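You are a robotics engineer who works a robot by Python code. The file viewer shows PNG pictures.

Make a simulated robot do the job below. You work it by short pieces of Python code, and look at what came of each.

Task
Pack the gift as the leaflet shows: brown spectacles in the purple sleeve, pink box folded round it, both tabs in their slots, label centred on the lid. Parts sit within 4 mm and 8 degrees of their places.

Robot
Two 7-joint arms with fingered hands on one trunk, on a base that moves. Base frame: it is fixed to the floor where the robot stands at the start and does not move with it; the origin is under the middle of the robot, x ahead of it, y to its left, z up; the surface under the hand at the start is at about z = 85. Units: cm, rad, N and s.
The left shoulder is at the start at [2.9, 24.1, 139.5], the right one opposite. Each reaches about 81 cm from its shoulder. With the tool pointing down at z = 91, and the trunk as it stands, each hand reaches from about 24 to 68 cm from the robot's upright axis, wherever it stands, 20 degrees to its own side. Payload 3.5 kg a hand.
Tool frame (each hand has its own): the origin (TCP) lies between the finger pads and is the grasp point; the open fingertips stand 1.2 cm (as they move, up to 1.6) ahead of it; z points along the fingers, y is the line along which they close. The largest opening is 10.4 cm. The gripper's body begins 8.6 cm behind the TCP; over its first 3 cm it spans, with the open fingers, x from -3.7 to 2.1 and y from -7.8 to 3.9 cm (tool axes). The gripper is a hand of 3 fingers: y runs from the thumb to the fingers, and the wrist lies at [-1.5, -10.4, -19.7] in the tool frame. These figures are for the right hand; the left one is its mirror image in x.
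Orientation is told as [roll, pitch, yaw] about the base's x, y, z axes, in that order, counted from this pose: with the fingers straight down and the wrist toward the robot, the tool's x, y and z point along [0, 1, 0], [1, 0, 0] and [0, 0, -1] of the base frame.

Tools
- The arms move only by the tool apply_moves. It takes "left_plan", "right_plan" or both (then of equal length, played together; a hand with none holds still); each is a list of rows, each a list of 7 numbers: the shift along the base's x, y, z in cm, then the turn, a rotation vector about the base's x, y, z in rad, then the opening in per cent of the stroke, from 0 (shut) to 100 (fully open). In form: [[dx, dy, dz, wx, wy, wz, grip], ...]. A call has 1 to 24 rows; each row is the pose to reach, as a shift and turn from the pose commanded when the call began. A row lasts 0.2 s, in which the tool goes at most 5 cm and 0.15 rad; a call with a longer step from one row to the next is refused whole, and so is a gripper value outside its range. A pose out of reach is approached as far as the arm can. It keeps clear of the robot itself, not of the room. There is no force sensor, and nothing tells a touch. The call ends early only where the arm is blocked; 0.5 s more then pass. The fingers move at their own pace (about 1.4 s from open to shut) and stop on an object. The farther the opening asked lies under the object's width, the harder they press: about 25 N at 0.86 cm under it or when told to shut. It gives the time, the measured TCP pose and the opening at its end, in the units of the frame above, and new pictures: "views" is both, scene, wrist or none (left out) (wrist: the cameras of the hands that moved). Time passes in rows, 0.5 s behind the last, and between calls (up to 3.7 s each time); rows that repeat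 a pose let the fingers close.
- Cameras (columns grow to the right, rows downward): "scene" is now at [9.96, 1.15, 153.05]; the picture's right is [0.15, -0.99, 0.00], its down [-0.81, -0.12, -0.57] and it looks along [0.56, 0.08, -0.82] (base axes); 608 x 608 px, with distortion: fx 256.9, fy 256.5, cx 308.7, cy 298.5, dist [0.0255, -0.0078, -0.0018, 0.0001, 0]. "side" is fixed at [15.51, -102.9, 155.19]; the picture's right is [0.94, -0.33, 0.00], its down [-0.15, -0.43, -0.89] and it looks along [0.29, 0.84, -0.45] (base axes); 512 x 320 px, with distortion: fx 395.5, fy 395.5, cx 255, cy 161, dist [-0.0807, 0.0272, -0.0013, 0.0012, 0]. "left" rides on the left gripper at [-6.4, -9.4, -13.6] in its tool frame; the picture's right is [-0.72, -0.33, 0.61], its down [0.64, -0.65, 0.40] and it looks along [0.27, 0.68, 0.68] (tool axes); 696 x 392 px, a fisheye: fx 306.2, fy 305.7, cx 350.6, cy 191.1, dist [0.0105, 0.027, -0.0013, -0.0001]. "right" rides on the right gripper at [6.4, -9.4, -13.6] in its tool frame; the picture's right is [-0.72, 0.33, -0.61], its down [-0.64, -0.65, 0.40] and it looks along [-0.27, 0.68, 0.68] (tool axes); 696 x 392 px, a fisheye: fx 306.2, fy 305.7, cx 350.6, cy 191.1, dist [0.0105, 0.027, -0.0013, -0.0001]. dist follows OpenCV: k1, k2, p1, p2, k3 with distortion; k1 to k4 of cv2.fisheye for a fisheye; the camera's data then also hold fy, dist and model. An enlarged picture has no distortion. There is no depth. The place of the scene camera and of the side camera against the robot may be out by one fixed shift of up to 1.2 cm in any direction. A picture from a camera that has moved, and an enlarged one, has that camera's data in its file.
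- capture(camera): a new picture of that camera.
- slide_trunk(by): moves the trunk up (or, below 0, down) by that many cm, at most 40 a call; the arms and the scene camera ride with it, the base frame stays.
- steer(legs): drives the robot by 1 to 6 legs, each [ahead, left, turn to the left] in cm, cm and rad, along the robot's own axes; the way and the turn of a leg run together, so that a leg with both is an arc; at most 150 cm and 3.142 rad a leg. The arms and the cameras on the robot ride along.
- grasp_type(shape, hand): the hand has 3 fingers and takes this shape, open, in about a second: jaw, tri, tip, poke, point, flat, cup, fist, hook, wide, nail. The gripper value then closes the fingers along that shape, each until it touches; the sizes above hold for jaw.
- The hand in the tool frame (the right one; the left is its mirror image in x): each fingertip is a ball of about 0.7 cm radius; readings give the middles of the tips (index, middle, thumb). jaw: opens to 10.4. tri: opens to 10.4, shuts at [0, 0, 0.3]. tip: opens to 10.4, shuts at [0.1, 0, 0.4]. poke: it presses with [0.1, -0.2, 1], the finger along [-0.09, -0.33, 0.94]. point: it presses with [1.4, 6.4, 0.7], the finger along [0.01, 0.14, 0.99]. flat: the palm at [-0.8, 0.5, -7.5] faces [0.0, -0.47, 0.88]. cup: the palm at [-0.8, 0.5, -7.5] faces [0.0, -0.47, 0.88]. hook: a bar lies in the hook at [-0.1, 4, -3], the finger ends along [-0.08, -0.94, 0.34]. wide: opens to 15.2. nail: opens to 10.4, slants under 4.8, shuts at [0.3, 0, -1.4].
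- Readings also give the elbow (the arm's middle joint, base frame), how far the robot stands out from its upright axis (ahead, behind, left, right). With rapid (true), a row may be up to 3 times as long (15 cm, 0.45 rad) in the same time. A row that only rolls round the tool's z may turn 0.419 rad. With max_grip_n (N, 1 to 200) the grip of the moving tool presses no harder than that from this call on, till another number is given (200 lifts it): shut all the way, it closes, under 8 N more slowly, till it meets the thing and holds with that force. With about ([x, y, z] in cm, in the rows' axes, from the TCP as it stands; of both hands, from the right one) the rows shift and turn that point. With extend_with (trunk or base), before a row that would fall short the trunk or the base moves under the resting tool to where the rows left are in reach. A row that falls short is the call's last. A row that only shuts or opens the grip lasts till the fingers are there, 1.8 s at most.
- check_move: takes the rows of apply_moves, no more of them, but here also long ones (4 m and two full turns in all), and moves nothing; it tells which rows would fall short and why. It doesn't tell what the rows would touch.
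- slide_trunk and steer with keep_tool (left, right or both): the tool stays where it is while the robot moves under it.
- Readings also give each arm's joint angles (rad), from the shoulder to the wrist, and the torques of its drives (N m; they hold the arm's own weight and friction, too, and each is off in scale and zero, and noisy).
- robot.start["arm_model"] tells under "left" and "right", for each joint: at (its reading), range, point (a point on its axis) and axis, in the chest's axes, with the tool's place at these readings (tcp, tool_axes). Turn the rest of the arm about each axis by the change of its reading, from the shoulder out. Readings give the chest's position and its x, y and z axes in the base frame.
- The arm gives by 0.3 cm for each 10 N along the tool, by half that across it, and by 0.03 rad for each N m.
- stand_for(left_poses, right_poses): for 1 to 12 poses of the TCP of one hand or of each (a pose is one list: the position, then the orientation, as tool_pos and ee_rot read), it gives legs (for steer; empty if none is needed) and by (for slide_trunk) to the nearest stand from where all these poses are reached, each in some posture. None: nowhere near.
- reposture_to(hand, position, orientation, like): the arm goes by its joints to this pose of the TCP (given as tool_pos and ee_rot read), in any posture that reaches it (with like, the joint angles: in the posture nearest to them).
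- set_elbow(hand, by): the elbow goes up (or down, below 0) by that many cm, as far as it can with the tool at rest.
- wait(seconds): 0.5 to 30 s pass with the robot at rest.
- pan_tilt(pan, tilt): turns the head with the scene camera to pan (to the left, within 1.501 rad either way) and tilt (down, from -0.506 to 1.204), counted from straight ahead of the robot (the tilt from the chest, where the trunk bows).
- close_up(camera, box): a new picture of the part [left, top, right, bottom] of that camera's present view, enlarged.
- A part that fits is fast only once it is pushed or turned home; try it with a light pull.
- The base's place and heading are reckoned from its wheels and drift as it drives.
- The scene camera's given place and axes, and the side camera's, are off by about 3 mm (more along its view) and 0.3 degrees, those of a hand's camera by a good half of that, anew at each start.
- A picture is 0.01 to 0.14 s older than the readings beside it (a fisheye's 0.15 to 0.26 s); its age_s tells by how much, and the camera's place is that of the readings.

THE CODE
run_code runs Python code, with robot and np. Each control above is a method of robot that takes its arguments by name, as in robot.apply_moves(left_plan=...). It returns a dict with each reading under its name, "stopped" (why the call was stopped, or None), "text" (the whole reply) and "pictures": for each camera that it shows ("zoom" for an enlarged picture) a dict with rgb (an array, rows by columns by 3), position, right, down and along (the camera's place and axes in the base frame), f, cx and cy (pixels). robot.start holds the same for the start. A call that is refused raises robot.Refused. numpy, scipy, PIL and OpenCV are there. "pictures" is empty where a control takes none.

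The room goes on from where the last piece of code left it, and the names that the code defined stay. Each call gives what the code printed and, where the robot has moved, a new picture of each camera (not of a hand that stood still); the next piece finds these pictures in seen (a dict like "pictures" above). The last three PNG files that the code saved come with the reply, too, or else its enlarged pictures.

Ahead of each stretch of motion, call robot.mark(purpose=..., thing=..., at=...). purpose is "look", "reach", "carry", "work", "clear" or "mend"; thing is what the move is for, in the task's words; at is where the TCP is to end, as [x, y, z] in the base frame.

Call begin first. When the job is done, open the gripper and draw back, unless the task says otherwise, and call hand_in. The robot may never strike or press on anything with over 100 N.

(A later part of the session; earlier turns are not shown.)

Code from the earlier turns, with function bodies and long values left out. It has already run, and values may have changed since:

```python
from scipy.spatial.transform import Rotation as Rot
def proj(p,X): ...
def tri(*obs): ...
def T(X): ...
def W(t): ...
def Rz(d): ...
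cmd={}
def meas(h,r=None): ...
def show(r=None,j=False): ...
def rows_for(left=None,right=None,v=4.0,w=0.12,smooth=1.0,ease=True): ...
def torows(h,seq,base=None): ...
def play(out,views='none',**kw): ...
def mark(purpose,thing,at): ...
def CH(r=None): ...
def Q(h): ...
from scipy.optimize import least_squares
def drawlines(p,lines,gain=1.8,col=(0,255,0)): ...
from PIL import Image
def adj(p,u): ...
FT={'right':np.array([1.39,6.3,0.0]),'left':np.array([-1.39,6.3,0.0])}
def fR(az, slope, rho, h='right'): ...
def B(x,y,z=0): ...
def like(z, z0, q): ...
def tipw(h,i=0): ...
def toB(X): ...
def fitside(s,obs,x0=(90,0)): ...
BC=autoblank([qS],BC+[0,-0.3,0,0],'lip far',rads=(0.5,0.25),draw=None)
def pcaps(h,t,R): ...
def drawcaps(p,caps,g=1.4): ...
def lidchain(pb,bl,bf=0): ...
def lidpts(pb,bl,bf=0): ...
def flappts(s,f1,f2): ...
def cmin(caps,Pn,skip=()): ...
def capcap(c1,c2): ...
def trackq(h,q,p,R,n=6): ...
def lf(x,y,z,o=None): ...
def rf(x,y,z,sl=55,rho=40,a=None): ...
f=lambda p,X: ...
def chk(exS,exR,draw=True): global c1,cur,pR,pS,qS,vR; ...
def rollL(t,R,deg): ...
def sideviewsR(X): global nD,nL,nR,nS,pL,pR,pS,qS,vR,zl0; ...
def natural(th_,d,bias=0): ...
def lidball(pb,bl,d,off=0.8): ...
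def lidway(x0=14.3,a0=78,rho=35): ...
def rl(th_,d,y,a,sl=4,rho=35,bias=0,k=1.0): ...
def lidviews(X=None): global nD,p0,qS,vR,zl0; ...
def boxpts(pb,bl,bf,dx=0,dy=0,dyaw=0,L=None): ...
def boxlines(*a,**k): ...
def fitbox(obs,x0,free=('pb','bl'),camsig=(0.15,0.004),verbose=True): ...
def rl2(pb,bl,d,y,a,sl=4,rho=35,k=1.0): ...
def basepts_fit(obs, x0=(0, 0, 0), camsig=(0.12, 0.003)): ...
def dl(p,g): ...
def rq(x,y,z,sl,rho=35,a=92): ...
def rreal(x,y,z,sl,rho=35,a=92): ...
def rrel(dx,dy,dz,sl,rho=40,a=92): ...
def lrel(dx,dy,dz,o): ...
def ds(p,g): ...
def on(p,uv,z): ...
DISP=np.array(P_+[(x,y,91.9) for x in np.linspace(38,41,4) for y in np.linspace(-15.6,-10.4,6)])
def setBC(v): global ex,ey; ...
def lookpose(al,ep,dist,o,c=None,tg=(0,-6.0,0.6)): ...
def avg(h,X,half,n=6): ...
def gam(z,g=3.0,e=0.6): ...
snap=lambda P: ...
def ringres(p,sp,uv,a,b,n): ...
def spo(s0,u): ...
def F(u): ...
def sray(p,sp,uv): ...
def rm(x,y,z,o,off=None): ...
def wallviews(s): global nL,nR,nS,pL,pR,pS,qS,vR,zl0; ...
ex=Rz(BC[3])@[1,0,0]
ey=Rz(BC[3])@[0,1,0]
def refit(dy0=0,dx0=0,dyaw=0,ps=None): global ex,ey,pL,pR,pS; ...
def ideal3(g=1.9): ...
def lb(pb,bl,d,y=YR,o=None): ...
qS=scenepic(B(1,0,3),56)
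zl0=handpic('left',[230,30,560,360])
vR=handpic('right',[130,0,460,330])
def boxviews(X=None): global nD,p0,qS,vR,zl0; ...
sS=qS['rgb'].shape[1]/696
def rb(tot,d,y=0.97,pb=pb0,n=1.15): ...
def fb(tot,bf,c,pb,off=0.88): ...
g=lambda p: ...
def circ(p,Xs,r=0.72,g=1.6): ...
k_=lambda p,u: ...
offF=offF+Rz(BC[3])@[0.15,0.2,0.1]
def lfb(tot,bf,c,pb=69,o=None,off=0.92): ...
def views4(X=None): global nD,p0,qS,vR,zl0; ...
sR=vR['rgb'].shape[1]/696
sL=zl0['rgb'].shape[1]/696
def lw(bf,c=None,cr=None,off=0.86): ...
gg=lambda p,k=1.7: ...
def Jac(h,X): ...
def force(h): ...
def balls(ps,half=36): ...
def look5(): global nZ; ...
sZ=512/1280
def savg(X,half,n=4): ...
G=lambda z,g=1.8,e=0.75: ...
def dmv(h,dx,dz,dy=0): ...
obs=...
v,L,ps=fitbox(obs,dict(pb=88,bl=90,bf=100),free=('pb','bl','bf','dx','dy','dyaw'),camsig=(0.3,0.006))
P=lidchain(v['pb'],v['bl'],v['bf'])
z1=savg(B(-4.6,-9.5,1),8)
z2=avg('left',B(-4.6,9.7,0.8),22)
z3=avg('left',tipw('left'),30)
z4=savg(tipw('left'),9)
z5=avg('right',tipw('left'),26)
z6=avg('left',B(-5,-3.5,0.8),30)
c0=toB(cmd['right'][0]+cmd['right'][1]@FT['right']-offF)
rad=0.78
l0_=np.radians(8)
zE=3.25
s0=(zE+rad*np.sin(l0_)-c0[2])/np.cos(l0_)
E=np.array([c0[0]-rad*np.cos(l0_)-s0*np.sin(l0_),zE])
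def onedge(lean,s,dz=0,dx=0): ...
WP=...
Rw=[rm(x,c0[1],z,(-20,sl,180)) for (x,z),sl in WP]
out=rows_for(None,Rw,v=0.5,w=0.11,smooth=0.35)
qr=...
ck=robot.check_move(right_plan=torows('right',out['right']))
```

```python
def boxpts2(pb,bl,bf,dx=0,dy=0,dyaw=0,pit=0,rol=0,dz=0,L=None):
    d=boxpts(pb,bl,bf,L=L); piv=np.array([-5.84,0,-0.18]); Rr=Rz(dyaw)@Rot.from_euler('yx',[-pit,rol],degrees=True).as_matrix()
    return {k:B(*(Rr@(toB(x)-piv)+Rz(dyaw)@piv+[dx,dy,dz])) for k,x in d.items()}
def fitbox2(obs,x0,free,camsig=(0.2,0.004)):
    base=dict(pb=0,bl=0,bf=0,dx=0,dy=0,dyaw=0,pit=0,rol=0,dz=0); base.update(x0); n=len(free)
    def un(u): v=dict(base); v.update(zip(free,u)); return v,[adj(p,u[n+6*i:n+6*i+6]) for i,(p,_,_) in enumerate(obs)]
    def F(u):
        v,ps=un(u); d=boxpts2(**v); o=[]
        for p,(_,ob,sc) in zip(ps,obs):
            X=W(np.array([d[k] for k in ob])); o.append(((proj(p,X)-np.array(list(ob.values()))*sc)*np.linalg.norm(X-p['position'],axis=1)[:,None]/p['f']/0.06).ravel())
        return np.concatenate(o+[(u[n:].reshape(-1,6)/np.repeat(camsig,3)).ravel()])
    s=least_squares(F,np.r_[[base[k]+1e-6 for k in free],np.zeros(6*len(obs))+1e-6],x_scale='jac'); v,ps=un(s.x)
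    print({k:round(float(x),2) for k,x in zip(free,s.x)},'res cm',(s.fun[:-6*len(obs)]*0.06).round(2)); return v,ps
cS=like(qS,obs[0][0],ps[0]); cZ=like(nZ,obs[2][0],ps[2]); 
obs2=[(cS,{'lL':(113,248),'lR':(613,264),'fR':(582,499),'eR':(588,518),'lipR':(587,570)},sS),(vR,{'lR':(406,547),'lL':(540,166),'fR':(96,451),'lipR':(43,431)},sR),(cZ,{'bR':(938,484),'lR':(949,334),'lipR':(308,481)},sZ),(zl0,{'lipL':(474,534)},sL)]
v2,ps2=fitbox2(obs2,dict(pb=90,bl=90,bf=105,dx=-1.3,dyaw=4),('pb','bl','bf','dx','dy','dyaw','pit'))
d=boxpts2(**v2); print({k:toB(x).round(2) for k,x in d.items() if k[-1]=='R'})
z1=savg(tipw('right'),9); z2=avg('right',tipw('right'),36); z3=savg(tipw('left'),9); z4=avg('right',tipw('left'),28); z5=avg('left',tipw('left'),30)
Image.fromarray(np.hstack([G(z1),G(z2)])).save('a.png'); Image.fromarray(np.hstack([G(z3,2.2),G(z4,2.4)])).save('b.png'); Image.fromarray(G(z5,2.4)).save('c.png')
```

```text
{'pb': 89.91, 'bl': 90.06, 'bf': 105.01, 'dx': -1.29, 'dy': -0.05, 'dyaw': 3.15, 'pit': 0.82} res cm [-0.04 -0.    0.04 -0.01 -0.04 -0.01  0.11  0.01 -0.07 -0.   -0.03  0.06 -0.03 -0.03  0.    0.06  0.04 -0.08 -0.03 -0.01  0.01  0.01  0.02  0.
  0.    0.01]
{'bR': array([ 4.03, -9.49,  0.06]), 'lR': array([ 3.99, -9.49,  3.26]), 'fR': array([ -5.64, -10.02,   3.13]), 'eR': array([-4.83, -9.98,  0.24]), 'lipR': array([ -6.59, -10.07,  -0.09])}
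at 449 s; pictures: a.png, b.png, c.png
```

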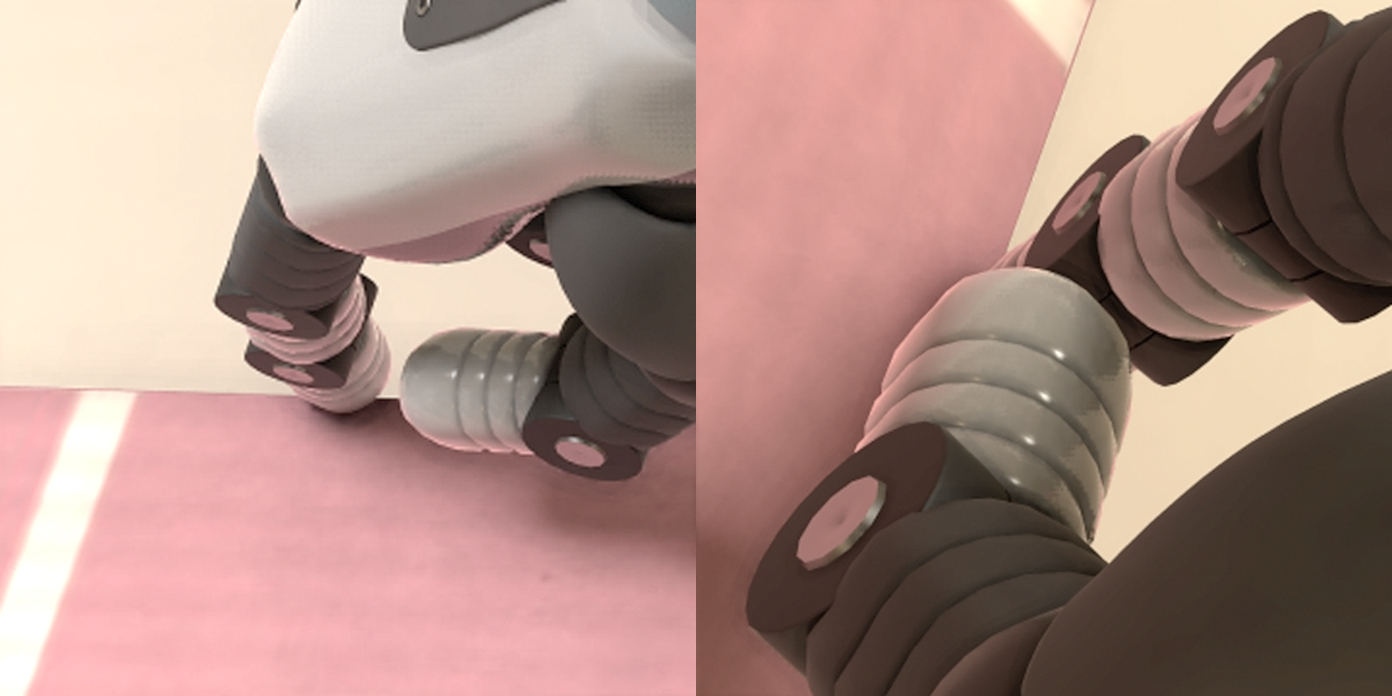

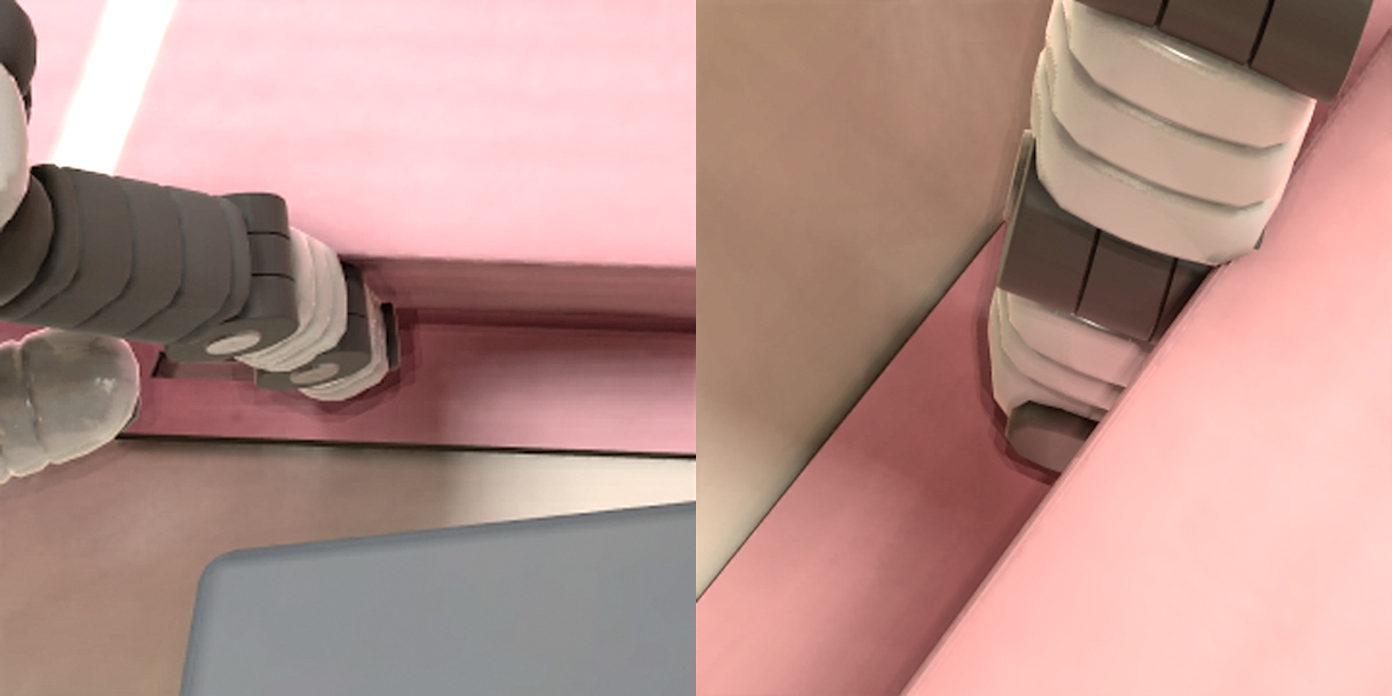

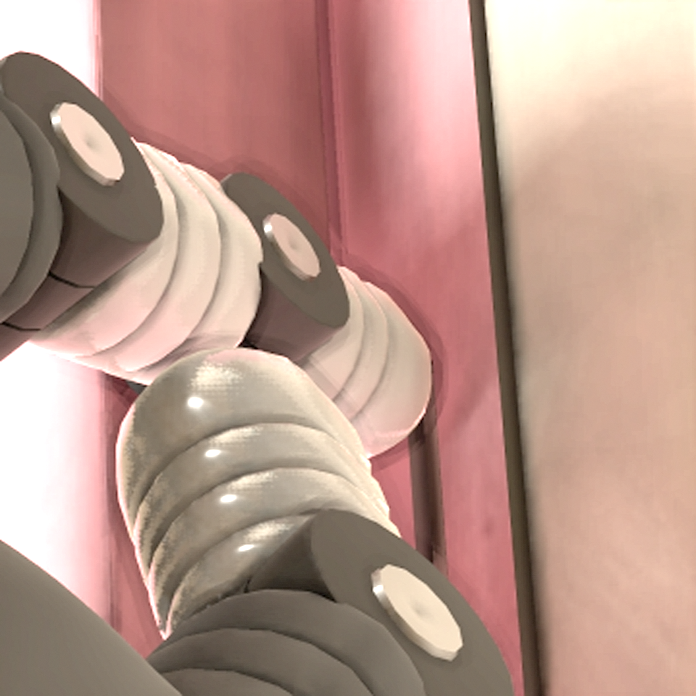

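```python
def rt(x,y,z,tilt,o=(-20,76,180)):
    R=Rot.from_rotvec(ex*np.radians(tilt)).as_matrix()@fR(*o); return (B(x,y,z)+offF-R@FT['right'],R,100)
Rw=[rt(3.0,3.59,3.5,0,(-20,77,180)),rt(3.9,3.59,3.5,0),rt(3.9,3.45,3.52,11),rt(3.85,3.31,3.55,22),rt(2.9,3.31,3.55,22)]
out=rows_for(None,Rw,v=0.45,w=0.07,smooth=0.35)
cp,ca=CH(); qr=Q('right')
for p2,R2,_ in out['right'][::2]+out['right'][-1:]:
    c=pcaps('right',p2,R2); res=trackq('right',qr,p2,R2); qr=res[0]
    print(toB(p2+R2@FT['right']-offF).round(2),cmin(c,lidpts(89,90,98),skip=('index',)),cmin(c,DISP),capcap(pcaps('left',*meas('left')),c)[0],qr.round(2),round(res[1],2),round(res[2],2))
ck=robot.check_move(right_plan=torows('right',out['right'])); print(ck['text'][:100])
if ck['text'].startswith('every row'):
    mark('mend','pink box lid',Rw[-1][0]); play(out); show(); look5()
```

```text
[1.66 3.59 3.5 ] (np.float64(2.4), 'th1') (np.float64(9.0), 'cam') 4.7 [ 1.36  0.24 -1.66  1.28  1.08 -0.84  0.06] 0.0 0.64
[2.42 3.59 3.5 ] (np.float64(2.4), 'th1') (np.float64(9.1), 'cam') 5.3 [ 1.36  0.23 -1.66  1.25  1.09 -0.83  0.04] 0.0 0.63
[3.33 3.59 3.5 ] (np.float64(2.4), 'th1') (np.float64(9.2), 'cam') 6.0 [ 1.36  0.22 -1.66  1.22  1.1  -0.82  0.01] 0.0 0.63
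[3.9  3.58 3.5 ] (np.float64(2.3), 'th1') (np.float64(8.6), 'cam') 6.5 [ 1.35  0.25 -1.66  1.23  1.07 -0.76  0.02] 0.0 0.66
[3.9  3.47 3.52] (np.float64(1.9), 'th1') (np.float64(6.9), 'cam') 6.8 [ 1.28  0.33 -1.63  1.3   0.99 -0.62  0.07] 0.0 0.73
[3.87 3.38 3.54] (np.float64(1.1), 'th2') (np.float64(5.5), 'cam') 7.1 [ 1.2   0.39 -1.6   1.33  0.91 -0.46  0.1 ] 0.0 0.8
[3.37 3.31 3.55] (np.float64(0.6), 'th2') (np.float64(4.7), 'cam') 6.9 [ 1.15  0.42 -1.56  1.35  0.84 -0.4   0.13] 0.0 0.82
[2.9  3.31 3.55] (np.float64(0.7), 'th2') (np.float64(4.5), 'cam') 6.4 [ 1.14  0.42 -1.55  1.37  0.81 -0.41  0.15] 0.0 0.82
[2.9  3.31 3.55] (np.float64(0.7), 'th2') (np.float64(4.5), 'cam') 6.4 [ 1.14  0.42 -1.55  1.37  0.81 -0.41  0.15] 0.0 0.82
every row is in reach
right fingertips at the last pose, as now bent (base frame): [[66.1, -20.1, 88
t 452.4 stopped None base [ 10.6  -22.55] 7.9 chest z 126.82
  left [58.62 -0.66 86.92] [-69.61  -3.27  18.16] w 0.0 err [-0.44  0.28 -0.15] 0.024 elb [ 33.27  23.72 120.04]
  right [ 67.28 -15.99  87.5 ] [ 66.12  14.27 -11.8 ] w 9.64 err [ 0.54 -0.11  0.33] 0.031 elb [ 45.14 -51.7  112.33]
[-5.87  3.48  1.08] [3.7  3.01 3.82] [8.2 1.  2.5] [-12.8  -0.9  -1.8] [-1.54, 6.32, 0.04] [1.28, 6.18, -0.01]
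at 452 s; pictures: scene, right, left, side, a.png, c.png, b.png
```

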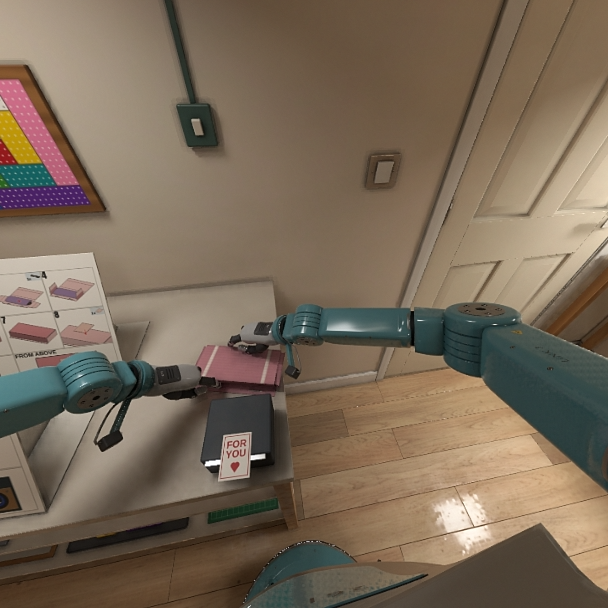

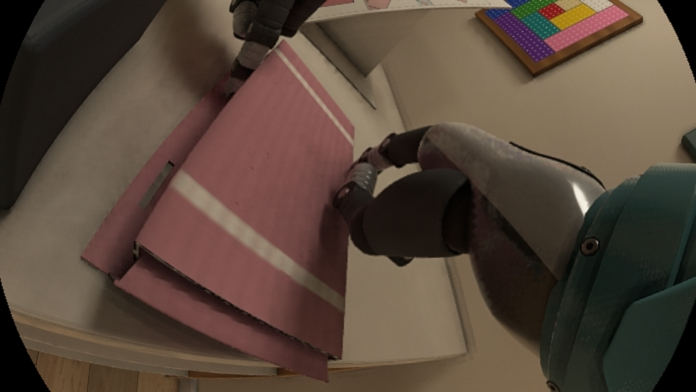

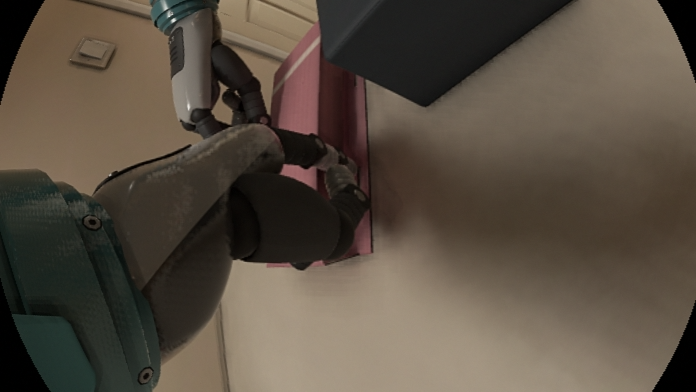

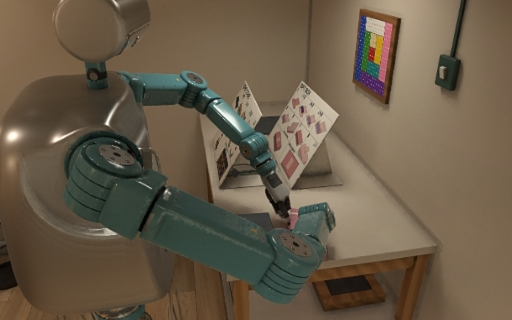

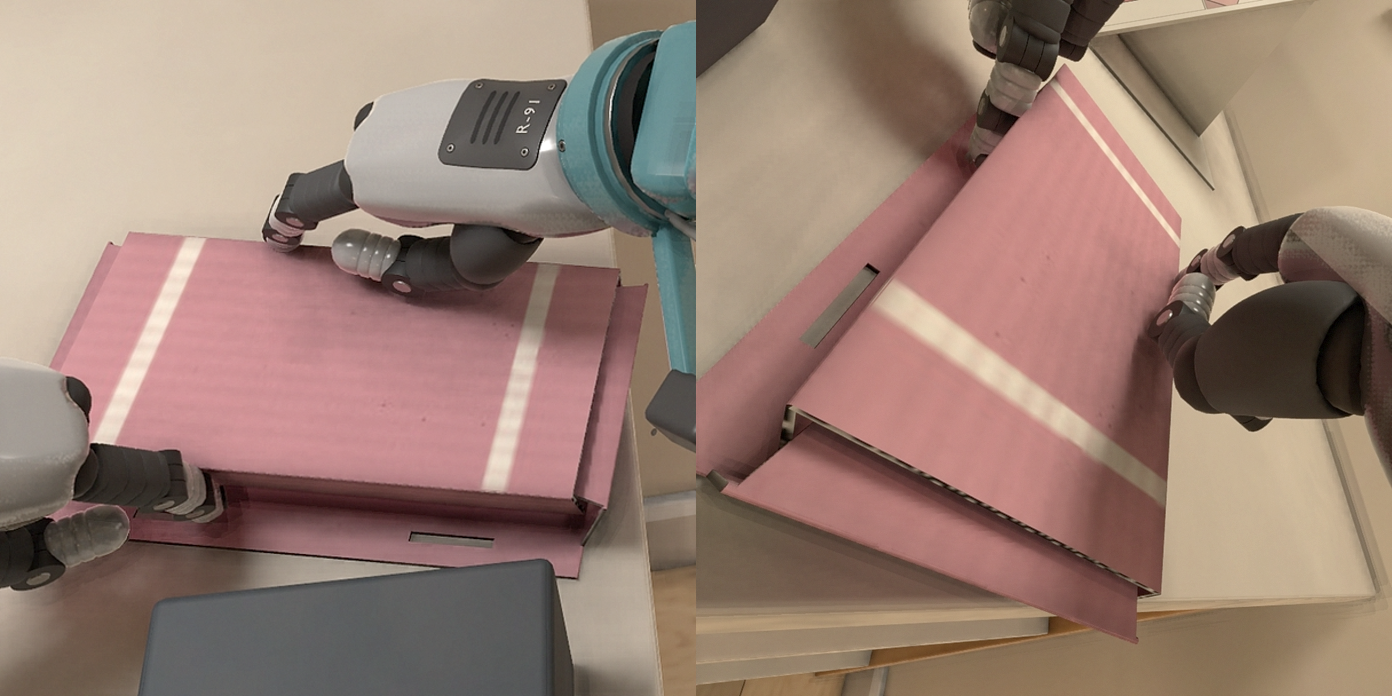

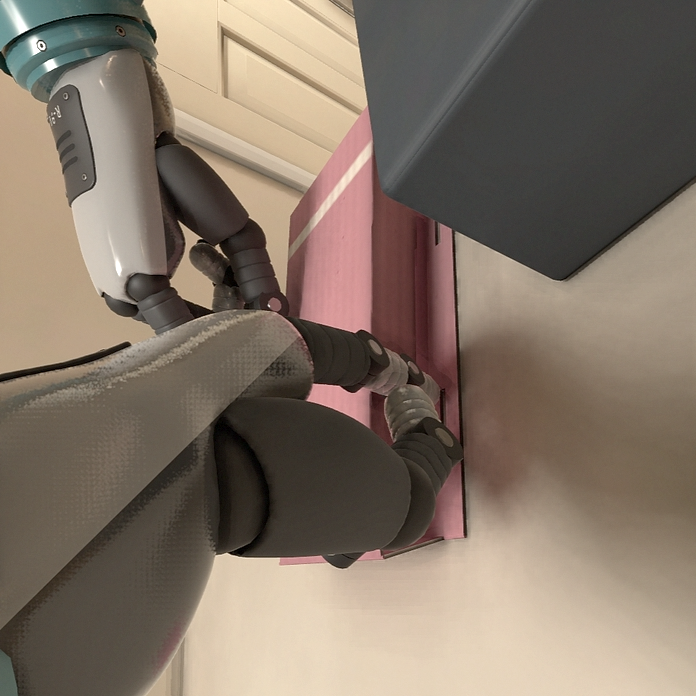

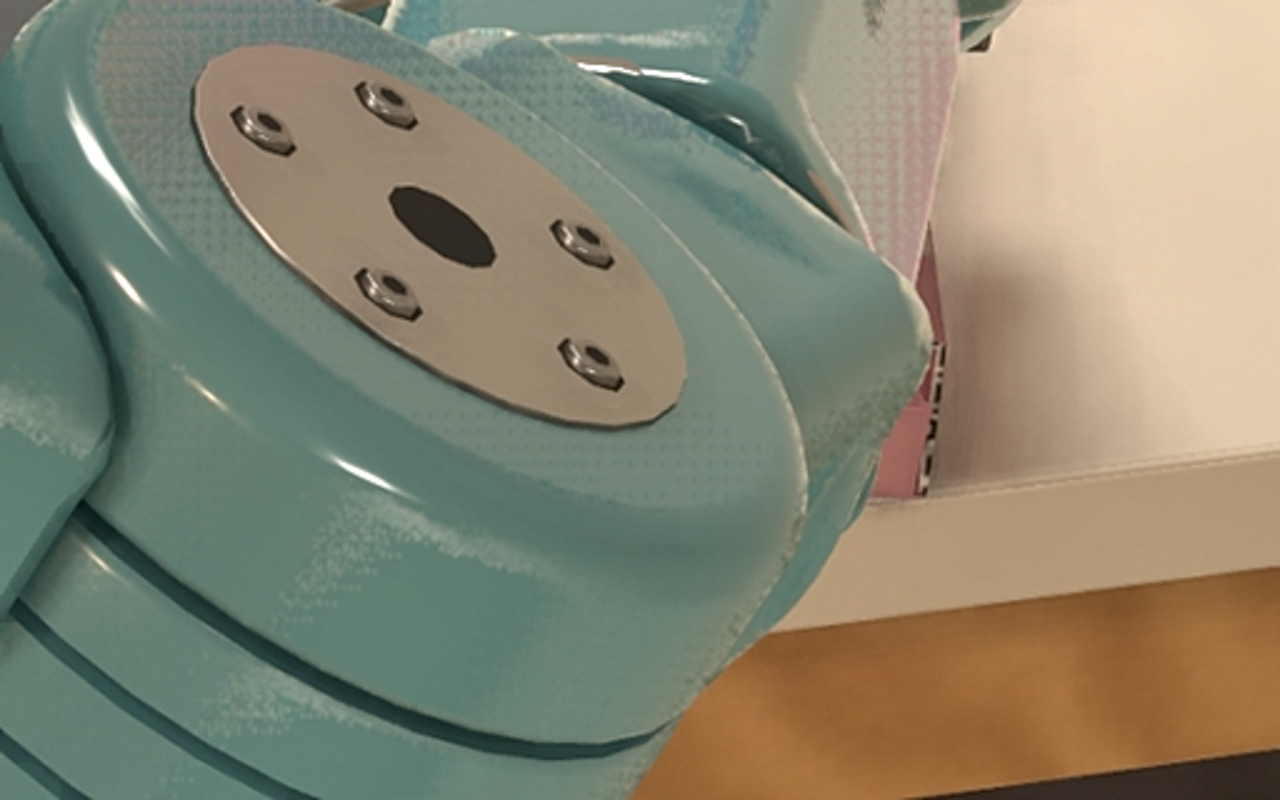

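```python
cS=like(qS,obs[0][0],ps[0])
obs2=[(cS,{'lL':(129,232),'lR':(619,268),'fR':(574,499),'lipR':(577,577)},sS),(vR,{'lR':(464,596),'lL':(485,220),'fR':(92,404),'fL':(367,65)},sR),(zl0,{'lipL':(466,537)},sL)]
v2,ps2=fitbox2(obs2,dict(pb=90,bl=90,bf=105,dx=-0.8,dyaw=0),('pb','bl','dx','dy','dyaw'))
Image.fromarray(np.hstack([np.array(Image.fromarray(drawlines(p,boxlines(v2['pb'],v2['bl'],105,v2['dx'],v2['dy'],v2['dyaw']),1.4)).resize((696,696),Image.BICUBIC)) for p in ps2[:2]])).save('b.png')
Xt=tipw('right',2); za=like(savg(Xt-1.5*ey,16),cS,ps2[0]); zb=like(avg('right',Xt-1.5*ey,56),vR,ps2[1]); zc=like(avg('left',Xt-1.5*ey,40),zl0,ps2[2])
caps=[c for c in pcaps('right',*meas('right')) if c[0] in('th1','th2')]
Image.fromarray(np.hstack([np.array(Image.fromarray(drawcaps(z,caps,1.6)).resize((696,696),Image.BICUBIC)) for z in(za,zc)])).save('a.png'); Image.fromarray(drawcaps(zb,caps,1.6)).save('c.png')
for n,a,b,r in pcaps('right',*meas('right')): print(n,toB(a).round(2),toB(b).round(2),r)
```

```text
{'pb': 87.92, 'bl': 90.48, 'dx': -1.13, 'dy': -0.09, 'dyaw': 0.09} res cm [-0.03  0.    0.08  0.04 -0.03 -0.04 -0.02 -0.    0.   -0.01 -0.04 -0.09 -0.03  0.04  0.06  0.05 -0.    0.01]
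index [3.67 3.24 3.85] [2.53 1.63 7.96] 0.8
index2 [2.53 1.63 7.96] [ 1.44  0.02 12.07] 1.15
mid1 [ 3.8  -0.58 12.12] [ 4.73 -1.28  6.93] 1.15
mid2 [ 4.73 -1.28  6.93] [ 4.21 -3.94  6.22] 0.9
mid3 [ 4.21 -3.94  6.22] [ 3.51 -5.24  7.95] 0.8
th1 [ 2.12 -0.43  5.49] [ 2.02 -3.27  5.39] 0.85
th2 [ 2.02 -3.27  5.39] [ 1.44 -6.34  7.53] 1.3
th3 [ 1.44 -6.34  7.53] [ 1.02 -8.14 10.72] 2.0
palm [ 2.25 -1.67 12.44] [ 0.91 -9.31 14.13] 2.6
wrist [  0.55 -11.68  15.42] [ -0.89 -17.48  18.96] 4.0
cam [ -6.85 -13.65  11.86] [ -8.25 -15.35  12.82] 2.0
mount [ -7.86 -14.81  12.51] [ -2.28 -14.12  16.5 ] 1.2
at 452 s; pictures: b.png, a.png, c.png
```

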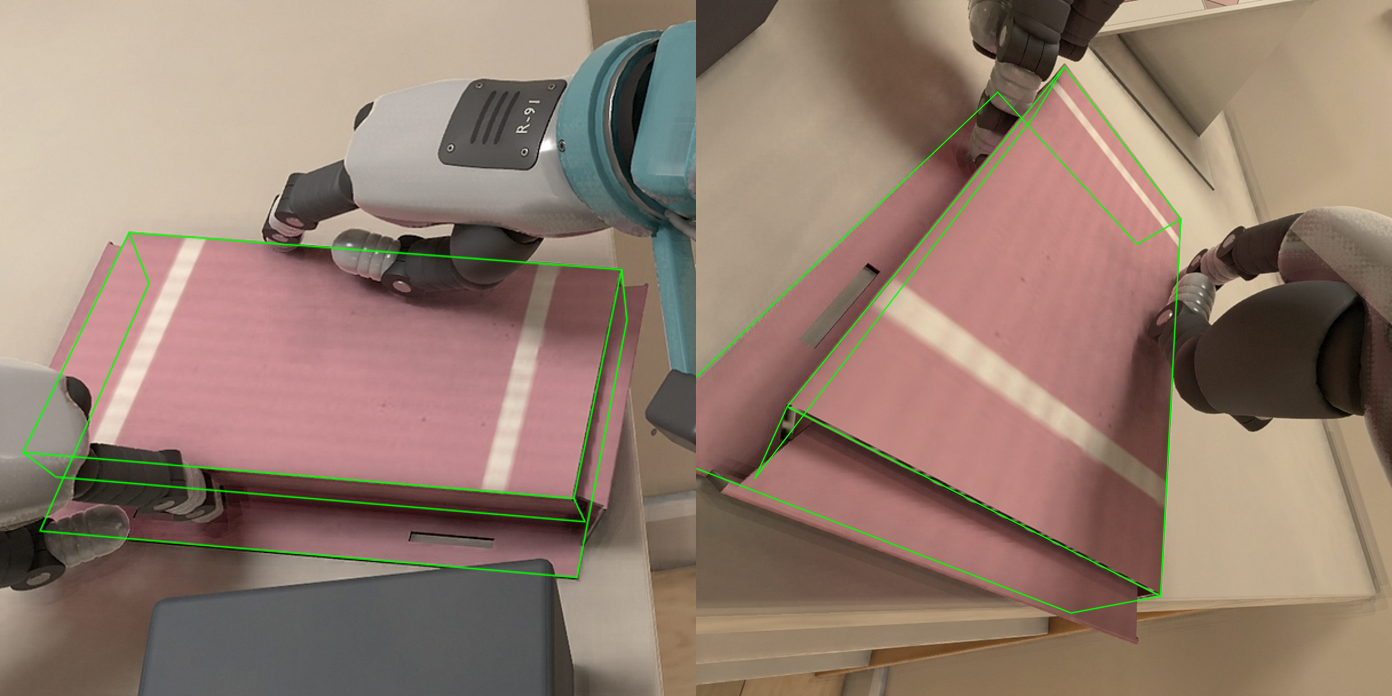

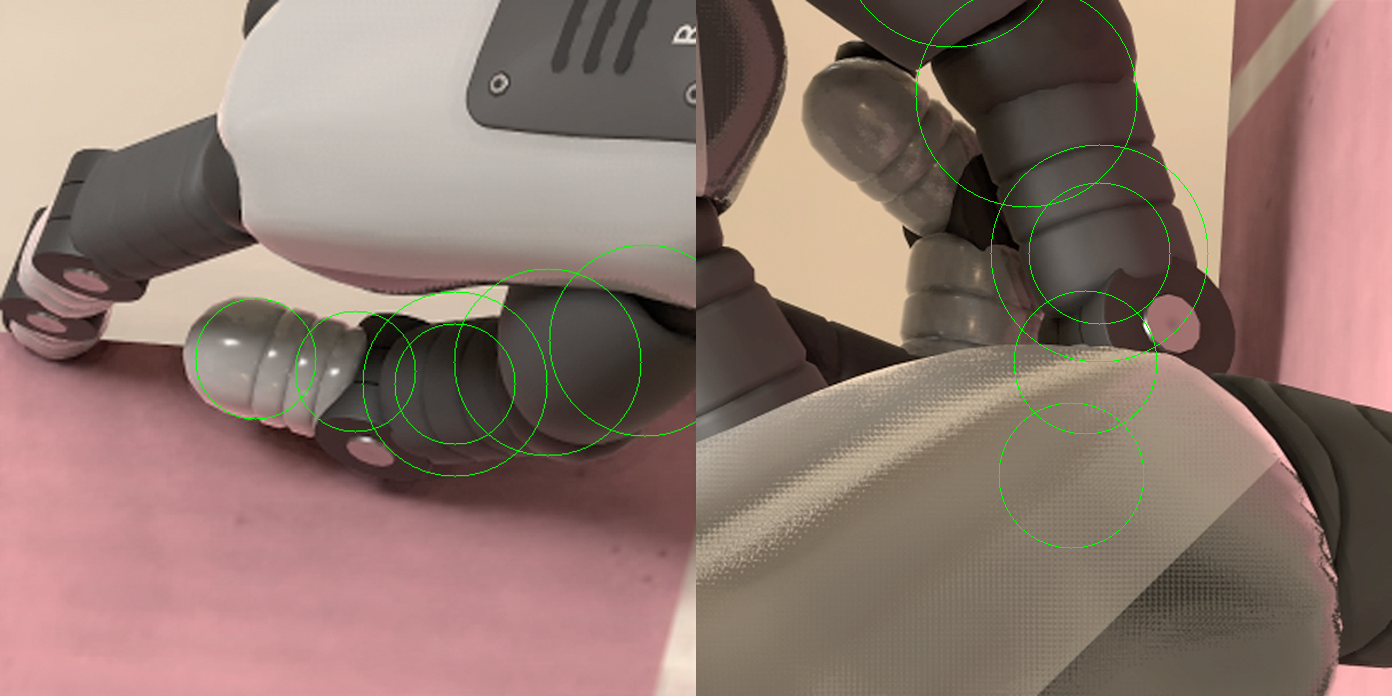

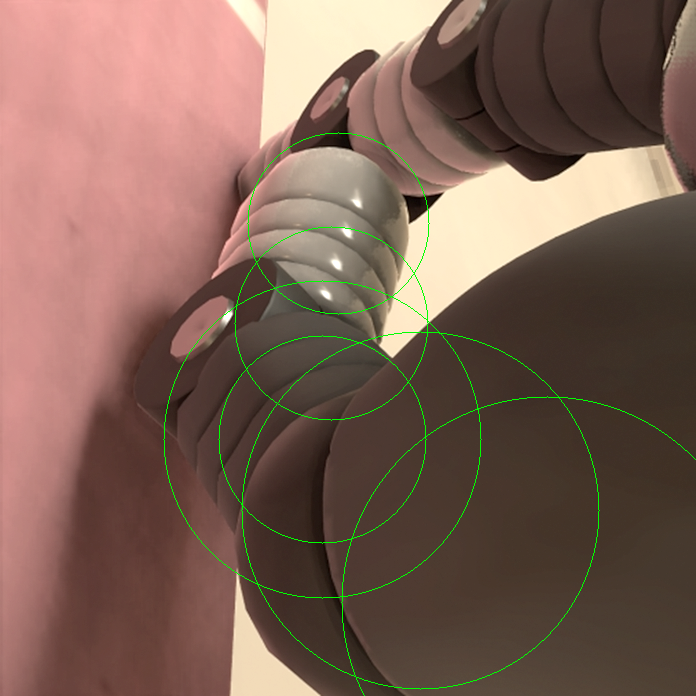

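```python
XK,e=tri(k_(za,(370,452)),k_(zb,(202,327)),k_(zc,(477,323))); XK=T(XK); print(toB(XK),e)
XT,e=tri(k_(za,(245,357)),k_(zb,(328,225))); XT=T(XT); print('thumb tip',toB(XT),e,toB(tipw('right',2)))
XI,e=tri(k_(za,(58,313)),k_(zb,(291,183))); XI=T(XI); print('index',toB(XI),e,toB(tipw('right')))
pm,Rm=meas('right'); kd=Rm.T@(XK-pm); print('disc in tool',kd)
# disc normal: the thumb's joint axis
XK2,e=tri(k_(za,(385,320)),k_(zb,(345,380))); print(toB(T(XK2)),e)
axk=Rm@np.array([1,0,0.]); print('tool x in B',Rz(-BC[3])@axk)
for roll in(0,10,15,20,25,30):
  for tl in(0,5):
    Rr=Rot.from_rotvec(-ey*np.radians(roll)).as_matrix()@Rot.from_rotvec(ex*np.radians(tl)).as_matrix(); bI=tipw('right')
    k=bI+Rr@(XK-bI); n=Rr@axk; dn=-np.array([0,0,1.])+n*n[2]; dn/=np.linalg.norm(dn); low=k+0.8*dn
    c=[(nm,bI+Rr@(a-bI),bI+Rr@(b-bI),r) for nm,a,b,r in pcaps('right',pm,Rm)]
    print(roll,tl,'low',toB(low).round(2),'disp',cmin(c,DISP),'L',capcap(pcaps('left',*meas('left')),c)[0],'th2',toB(c[6][2]).round(1),'cam',toB(c[10][1]).round(1))
```

```text
[ 1.22 -2.19  4.73] [0.04 0.04 0.02]
thumb tip [ 2.27 -0.18  5.28] [0.02 0.02] [ 2.21 -0.35  5.49]
index [3.91 3.39 3.65] [0.05 0.05] [3.7  3.01 3.82]
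disc in tool [ 2.41  1.05 -2.54]
[ 2.88 -1.91  5.24] [0.21 0.21]
tool x in B [-0.96  0.2  -0.2 ]
0 0 low [ 1.38 -2.22  3.95] disp (np.float64(4.7), 'cam') L 6.8 th2 [ 1.4 -6.3  7.5] cam [ -6.8 -13.7  11.9]
0 5 low [ 1.36 -2.28  3.49] disp (np.float64(4.1), 'cam') L 7.1 th2 [ 1.4 -6.6  6.7] cam [ -6.8 -14.3  10.4]
10 0 low [ 1.38 -2.25  3.54] disp (np.float64(2.8), 'cam') L 5.6 th2 [ 0.8 -6.3  7.1] cam [ -8.1 -13.7   9.9]
10 5 low [ 1.45 -2.32  3.09] disp (np.float64(2.7), 'cam') L 6.0 th2 [ 1.  -6.6  6.3] cam [ -7.8 -14.3   8.4]
15 0 low [ 1.41 -2.27  3.34] disp (np.float64(2.0), 'cam') L 5.0 th2 [ 0.6 -6.3  6.8] cam [ -8.6 -13.7   8.9]
15 5 low [ 1.52 -2.33  2.89] disp (np.float64(2.3), 'cam') L 5.5 th2 [ 0.8 -6.6  6. ] cam [ -8.2 -14.3   7.4]
20 0 low [ 1.46 -2.29  3.14] disp (np.float64(1.5), 'cam') L 4.5 th2 [ 0.3 -6.3  6.5] cam [ -9.  -13.7   7.8]
20 5 low [ 1.6  -2.35  2.71] disp (np.float64(2.1), 'cam') L 5.0 th2 [ 0.6 -6.6  5.8] cam [ -8.5 -14.3   6.4]
25 0 low [ 1.52 -2.31  2.95] disp (np.float64(1.3), 'cam') L 4.0 th2 [ 0.1 -6.3  6.2] cam [ -9.3 -13.7   6.6]
25 5 low [ 1.7  -2.37  2.53] disp (np.float64(2.1), 'cam') L 4.6 th2 [ 0.4 -6.6  5.5] cam [ -8.6 -14.3   5.3]
30 0 low [ 1.6  -2.33  2.76] disp (np.float64(1.3), 'cam') L 3.6 th2 [-0.1 -6.3  5.9] cam [ -9.5 -13.7   5.5]
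30 5 low [ 1.81 -2.4   2.36] disp (np.float64(2.1), 'cam') L 4.3 th2 [ 0.3 -6.6  5.2] cam [ -8.7 -14.3   4.2]
at 452 s; pictures: none, as the robot has not moved
```

```python
pc,Rc=cmd['right']; b0=pc+Rc@FT['right']
def rr_(roll,tl,d): R=Rot.from_rotvec(-ey*np.radians(roll)).as_matrix()@Rot.from_rotvec(ex*np.radians(tl)).as_matrix()@Rc; return (b0+Rz(BC[3])@np.array(d,float)-R@FT['right'],R,100)
Rw=[rr_(3,2,(0.45,-0.02,0)),rr_(10,7,(0.45,-0.09,0))]
out=rows_for(None,Rw,v=0.2,w=0.03,smooth=0.5)
ck=robot.check_move(right_plan=torows('right',out['right'])); print(ck['text'][:100])
if ck['text'].startswith('every row'):
    mark('work','pink box lid',Rw[-1][0]); play(out); show(j=True); views4(); print(toB(tipw('left')),toB(tipw('right')),force('left'),force('right'))
    pm,Rm=meas('right'); k=pm+Rm@kd; print('disc',toB(k))
    z5=avg('right',k,60); z6=avg('left',B(-6,-3.5,0.8),36); Image.fromarray(np.hstack([G(z5),G(z6,2.6)])).save('b.png')
```

```text
every row is in reach
right fingertips at the last pose, as now bent (base frame): [[66.0, -20.4, 88
t 454.9 stopped None base [ 10.6  -22.55] 7.9 chest z 126.83
  left [58.84 -0.67 87.1 ] [-68.92  -3.32  18.05] w 0.0 err [-0.22  0.26  0.03] 0.012 elb [ 33.22  23.51 119.99]
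     q [ 1.41  0.73 -1.9   1.66  1.18 -0.46 -0.33] tq [14.21  0.37  8.24  0.05 -0.21  1.27  0.2 ] tips [[-1.31, 6.34, 0.01], [1.07, -0.63, -5.8], [-1.65, 3.2, -2.64]]
  right [ 67.62 -15.64  87.03] [ 71.22  22.75 -21.14] w 0.01 err [0.05 0.32 0.52] 0.017 elb [ 42.34 -52.21 108.23]
     q [ 0.93  0.44 -1.34  1.39  0.41 -0.3   0.2 ] tq [ 6.79  0.49  1.15  1.61  0.12 -0.64 -0.09] tips [[1.85, 6.29, 0.03], [-1.04, -0.73, -5.68], [1.71, 3.21, -2.96]]
[-5.4   3.65  1.36] [2.93 3.44 3.86] [2.  1.1 2.8] [-7.1 -6.7 -4.3]
disc [ 1.09 -2.14  3.86]
at 455 s; pictures: scene, right, left, side, a.png, c.png, b.png
```

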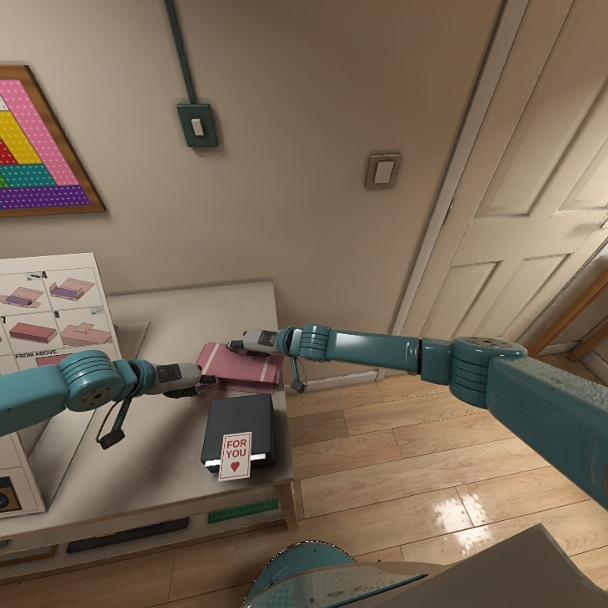

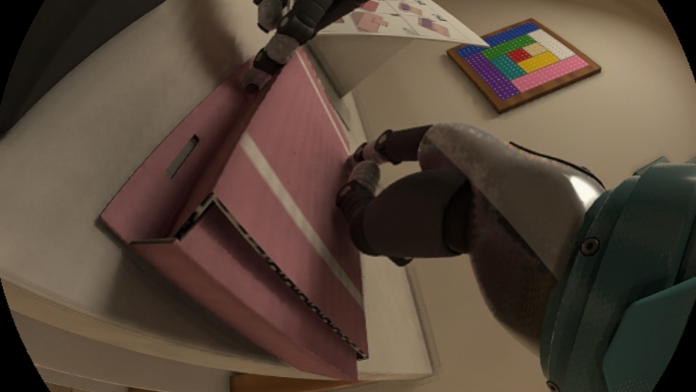

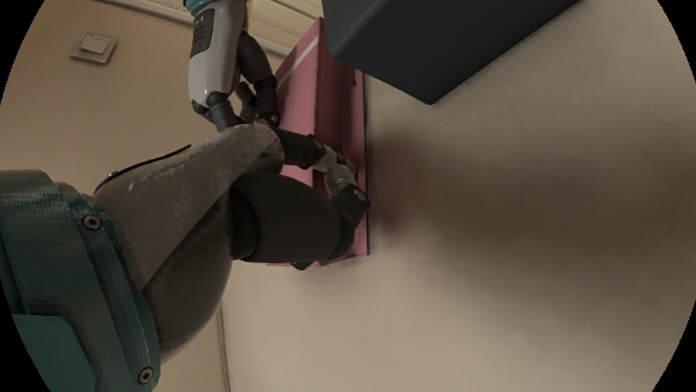

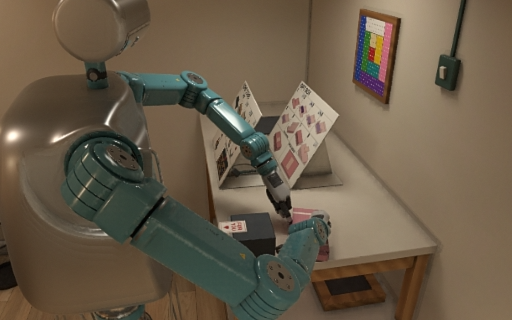

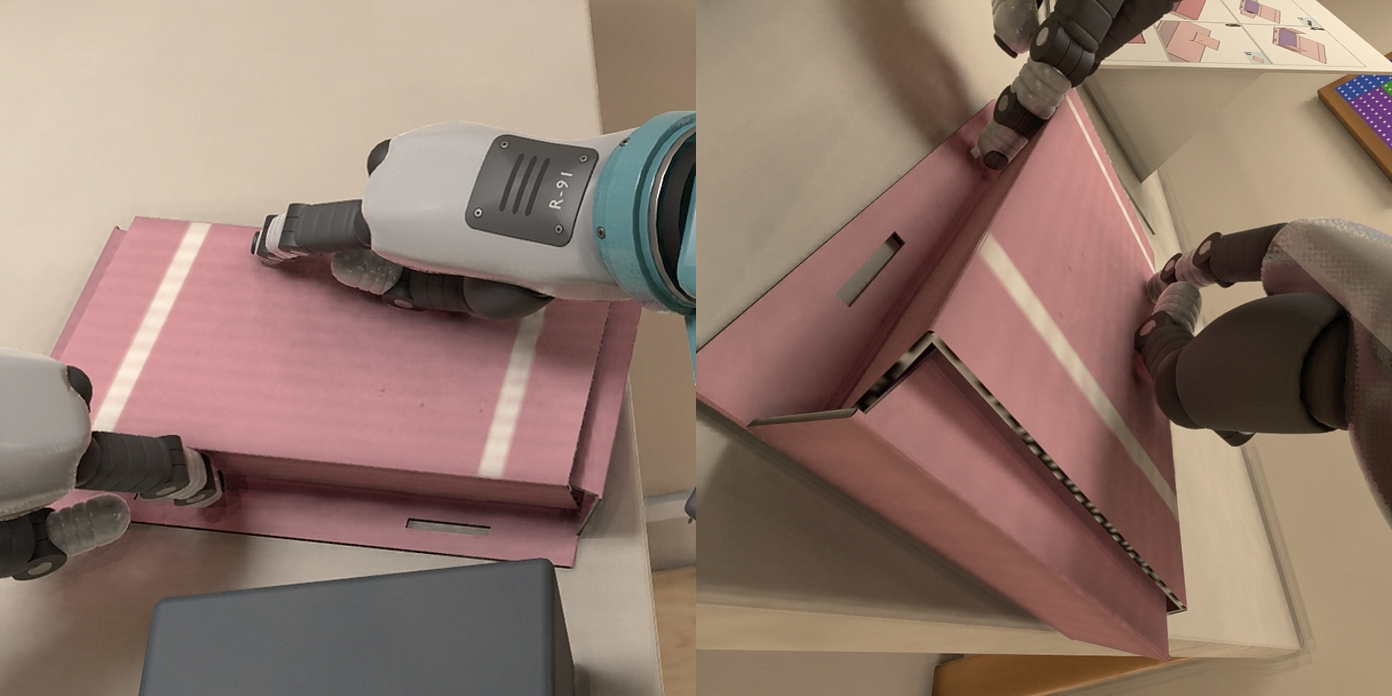

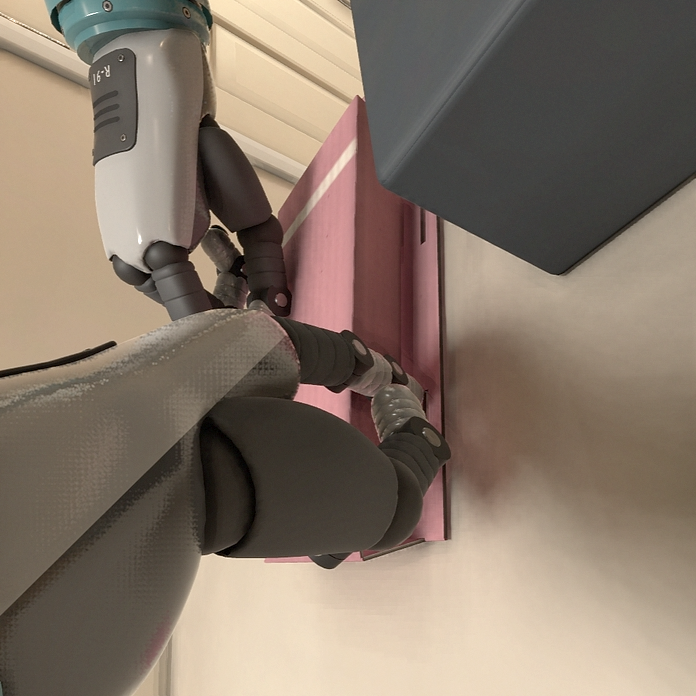

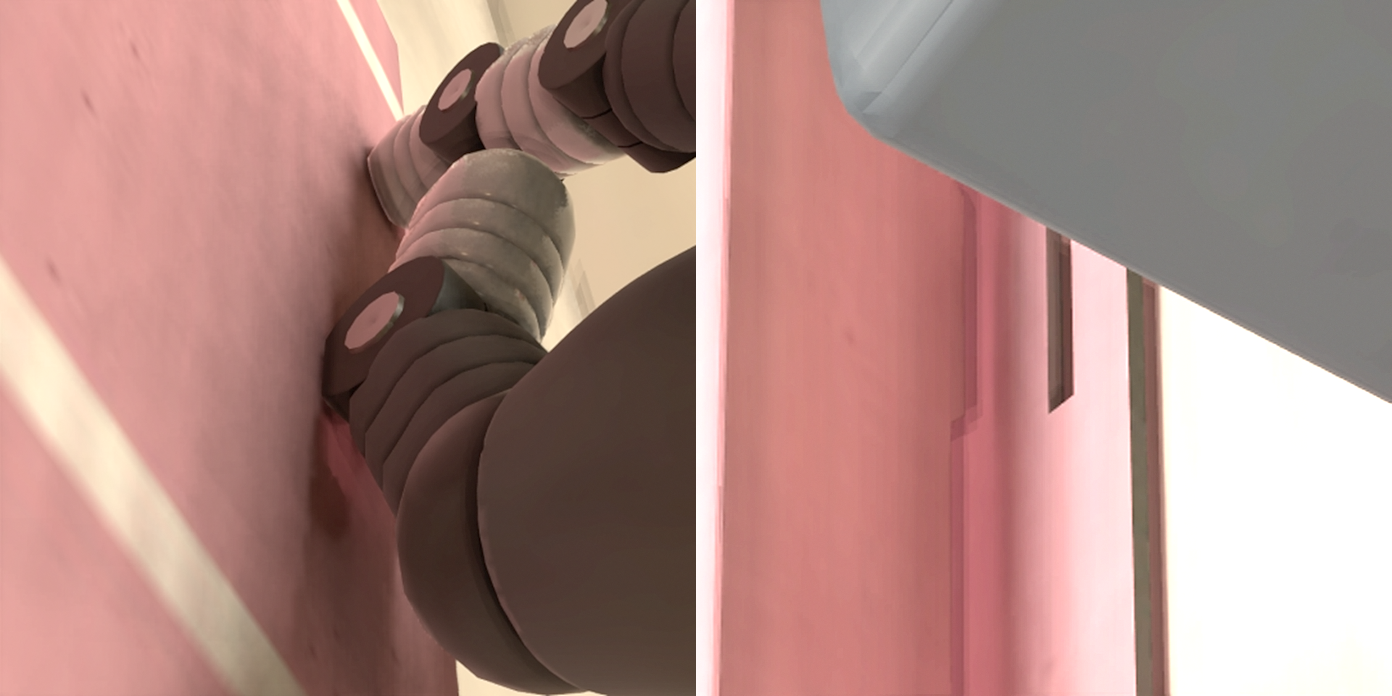

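```python
cS=like(qS,obs[0][0],ps[0])
obs2=[(cS,{'lL':(135,216),'fR':(569,485),'eR':(578,509),'lipR':(574,567)},sS),(vR,{'lR':(489,608),'fR':(235,335)},sR),(zl0,{'lipL':(450,539),'fR':(359,97)},sL)]
v2,ps2=fitbox2(obs2,dict(pb=85,bl=92,bf=105,dx=-0.8,dyaw=-1),('pb','bl','bf','dx','dy','dyaw'))
Image.fromarray(np.hstack([np.array(Image.fromarray(drawlines(p,boxlines(v2['pb'],v2['bl'],v2['bf'],v2['dx'],v2['dy'],v2['dyaw']),1.6)).resize((696,696),Image.BICUBIC)) for p in ps2[:2]])).save('b.png')
print(lidchain(v2['pb'],v2['bl'],v2['bf']))
z1=avg('right',B(-5.5,-8,1.5),90); z2=savg(B(-5.5,-7.5,1),12); Image.fromarray(np.hstack([G(z1,2.6),G(z2,2.2)])).save('a.png')
```

```text
{'pb': 86.92, 'bl': 90.19, 'bf': 104.78, 'dx': -0.55, 'dy': 0.01, 'dyaw': -0.64} res cm [-0.02  0.03  0.01 -0.06  0.09  0.02 -0.08  0.01 -0.01  0.02  0.   -0.01 -0.04  0.03  0.03 -0.01]
[[ 4.8  -0.09]
 [ 4.97  3.11]
 [-4.67  3.59]
 [-4.05  0.66]]
at 455 s; pictures: b.png, a.png
```

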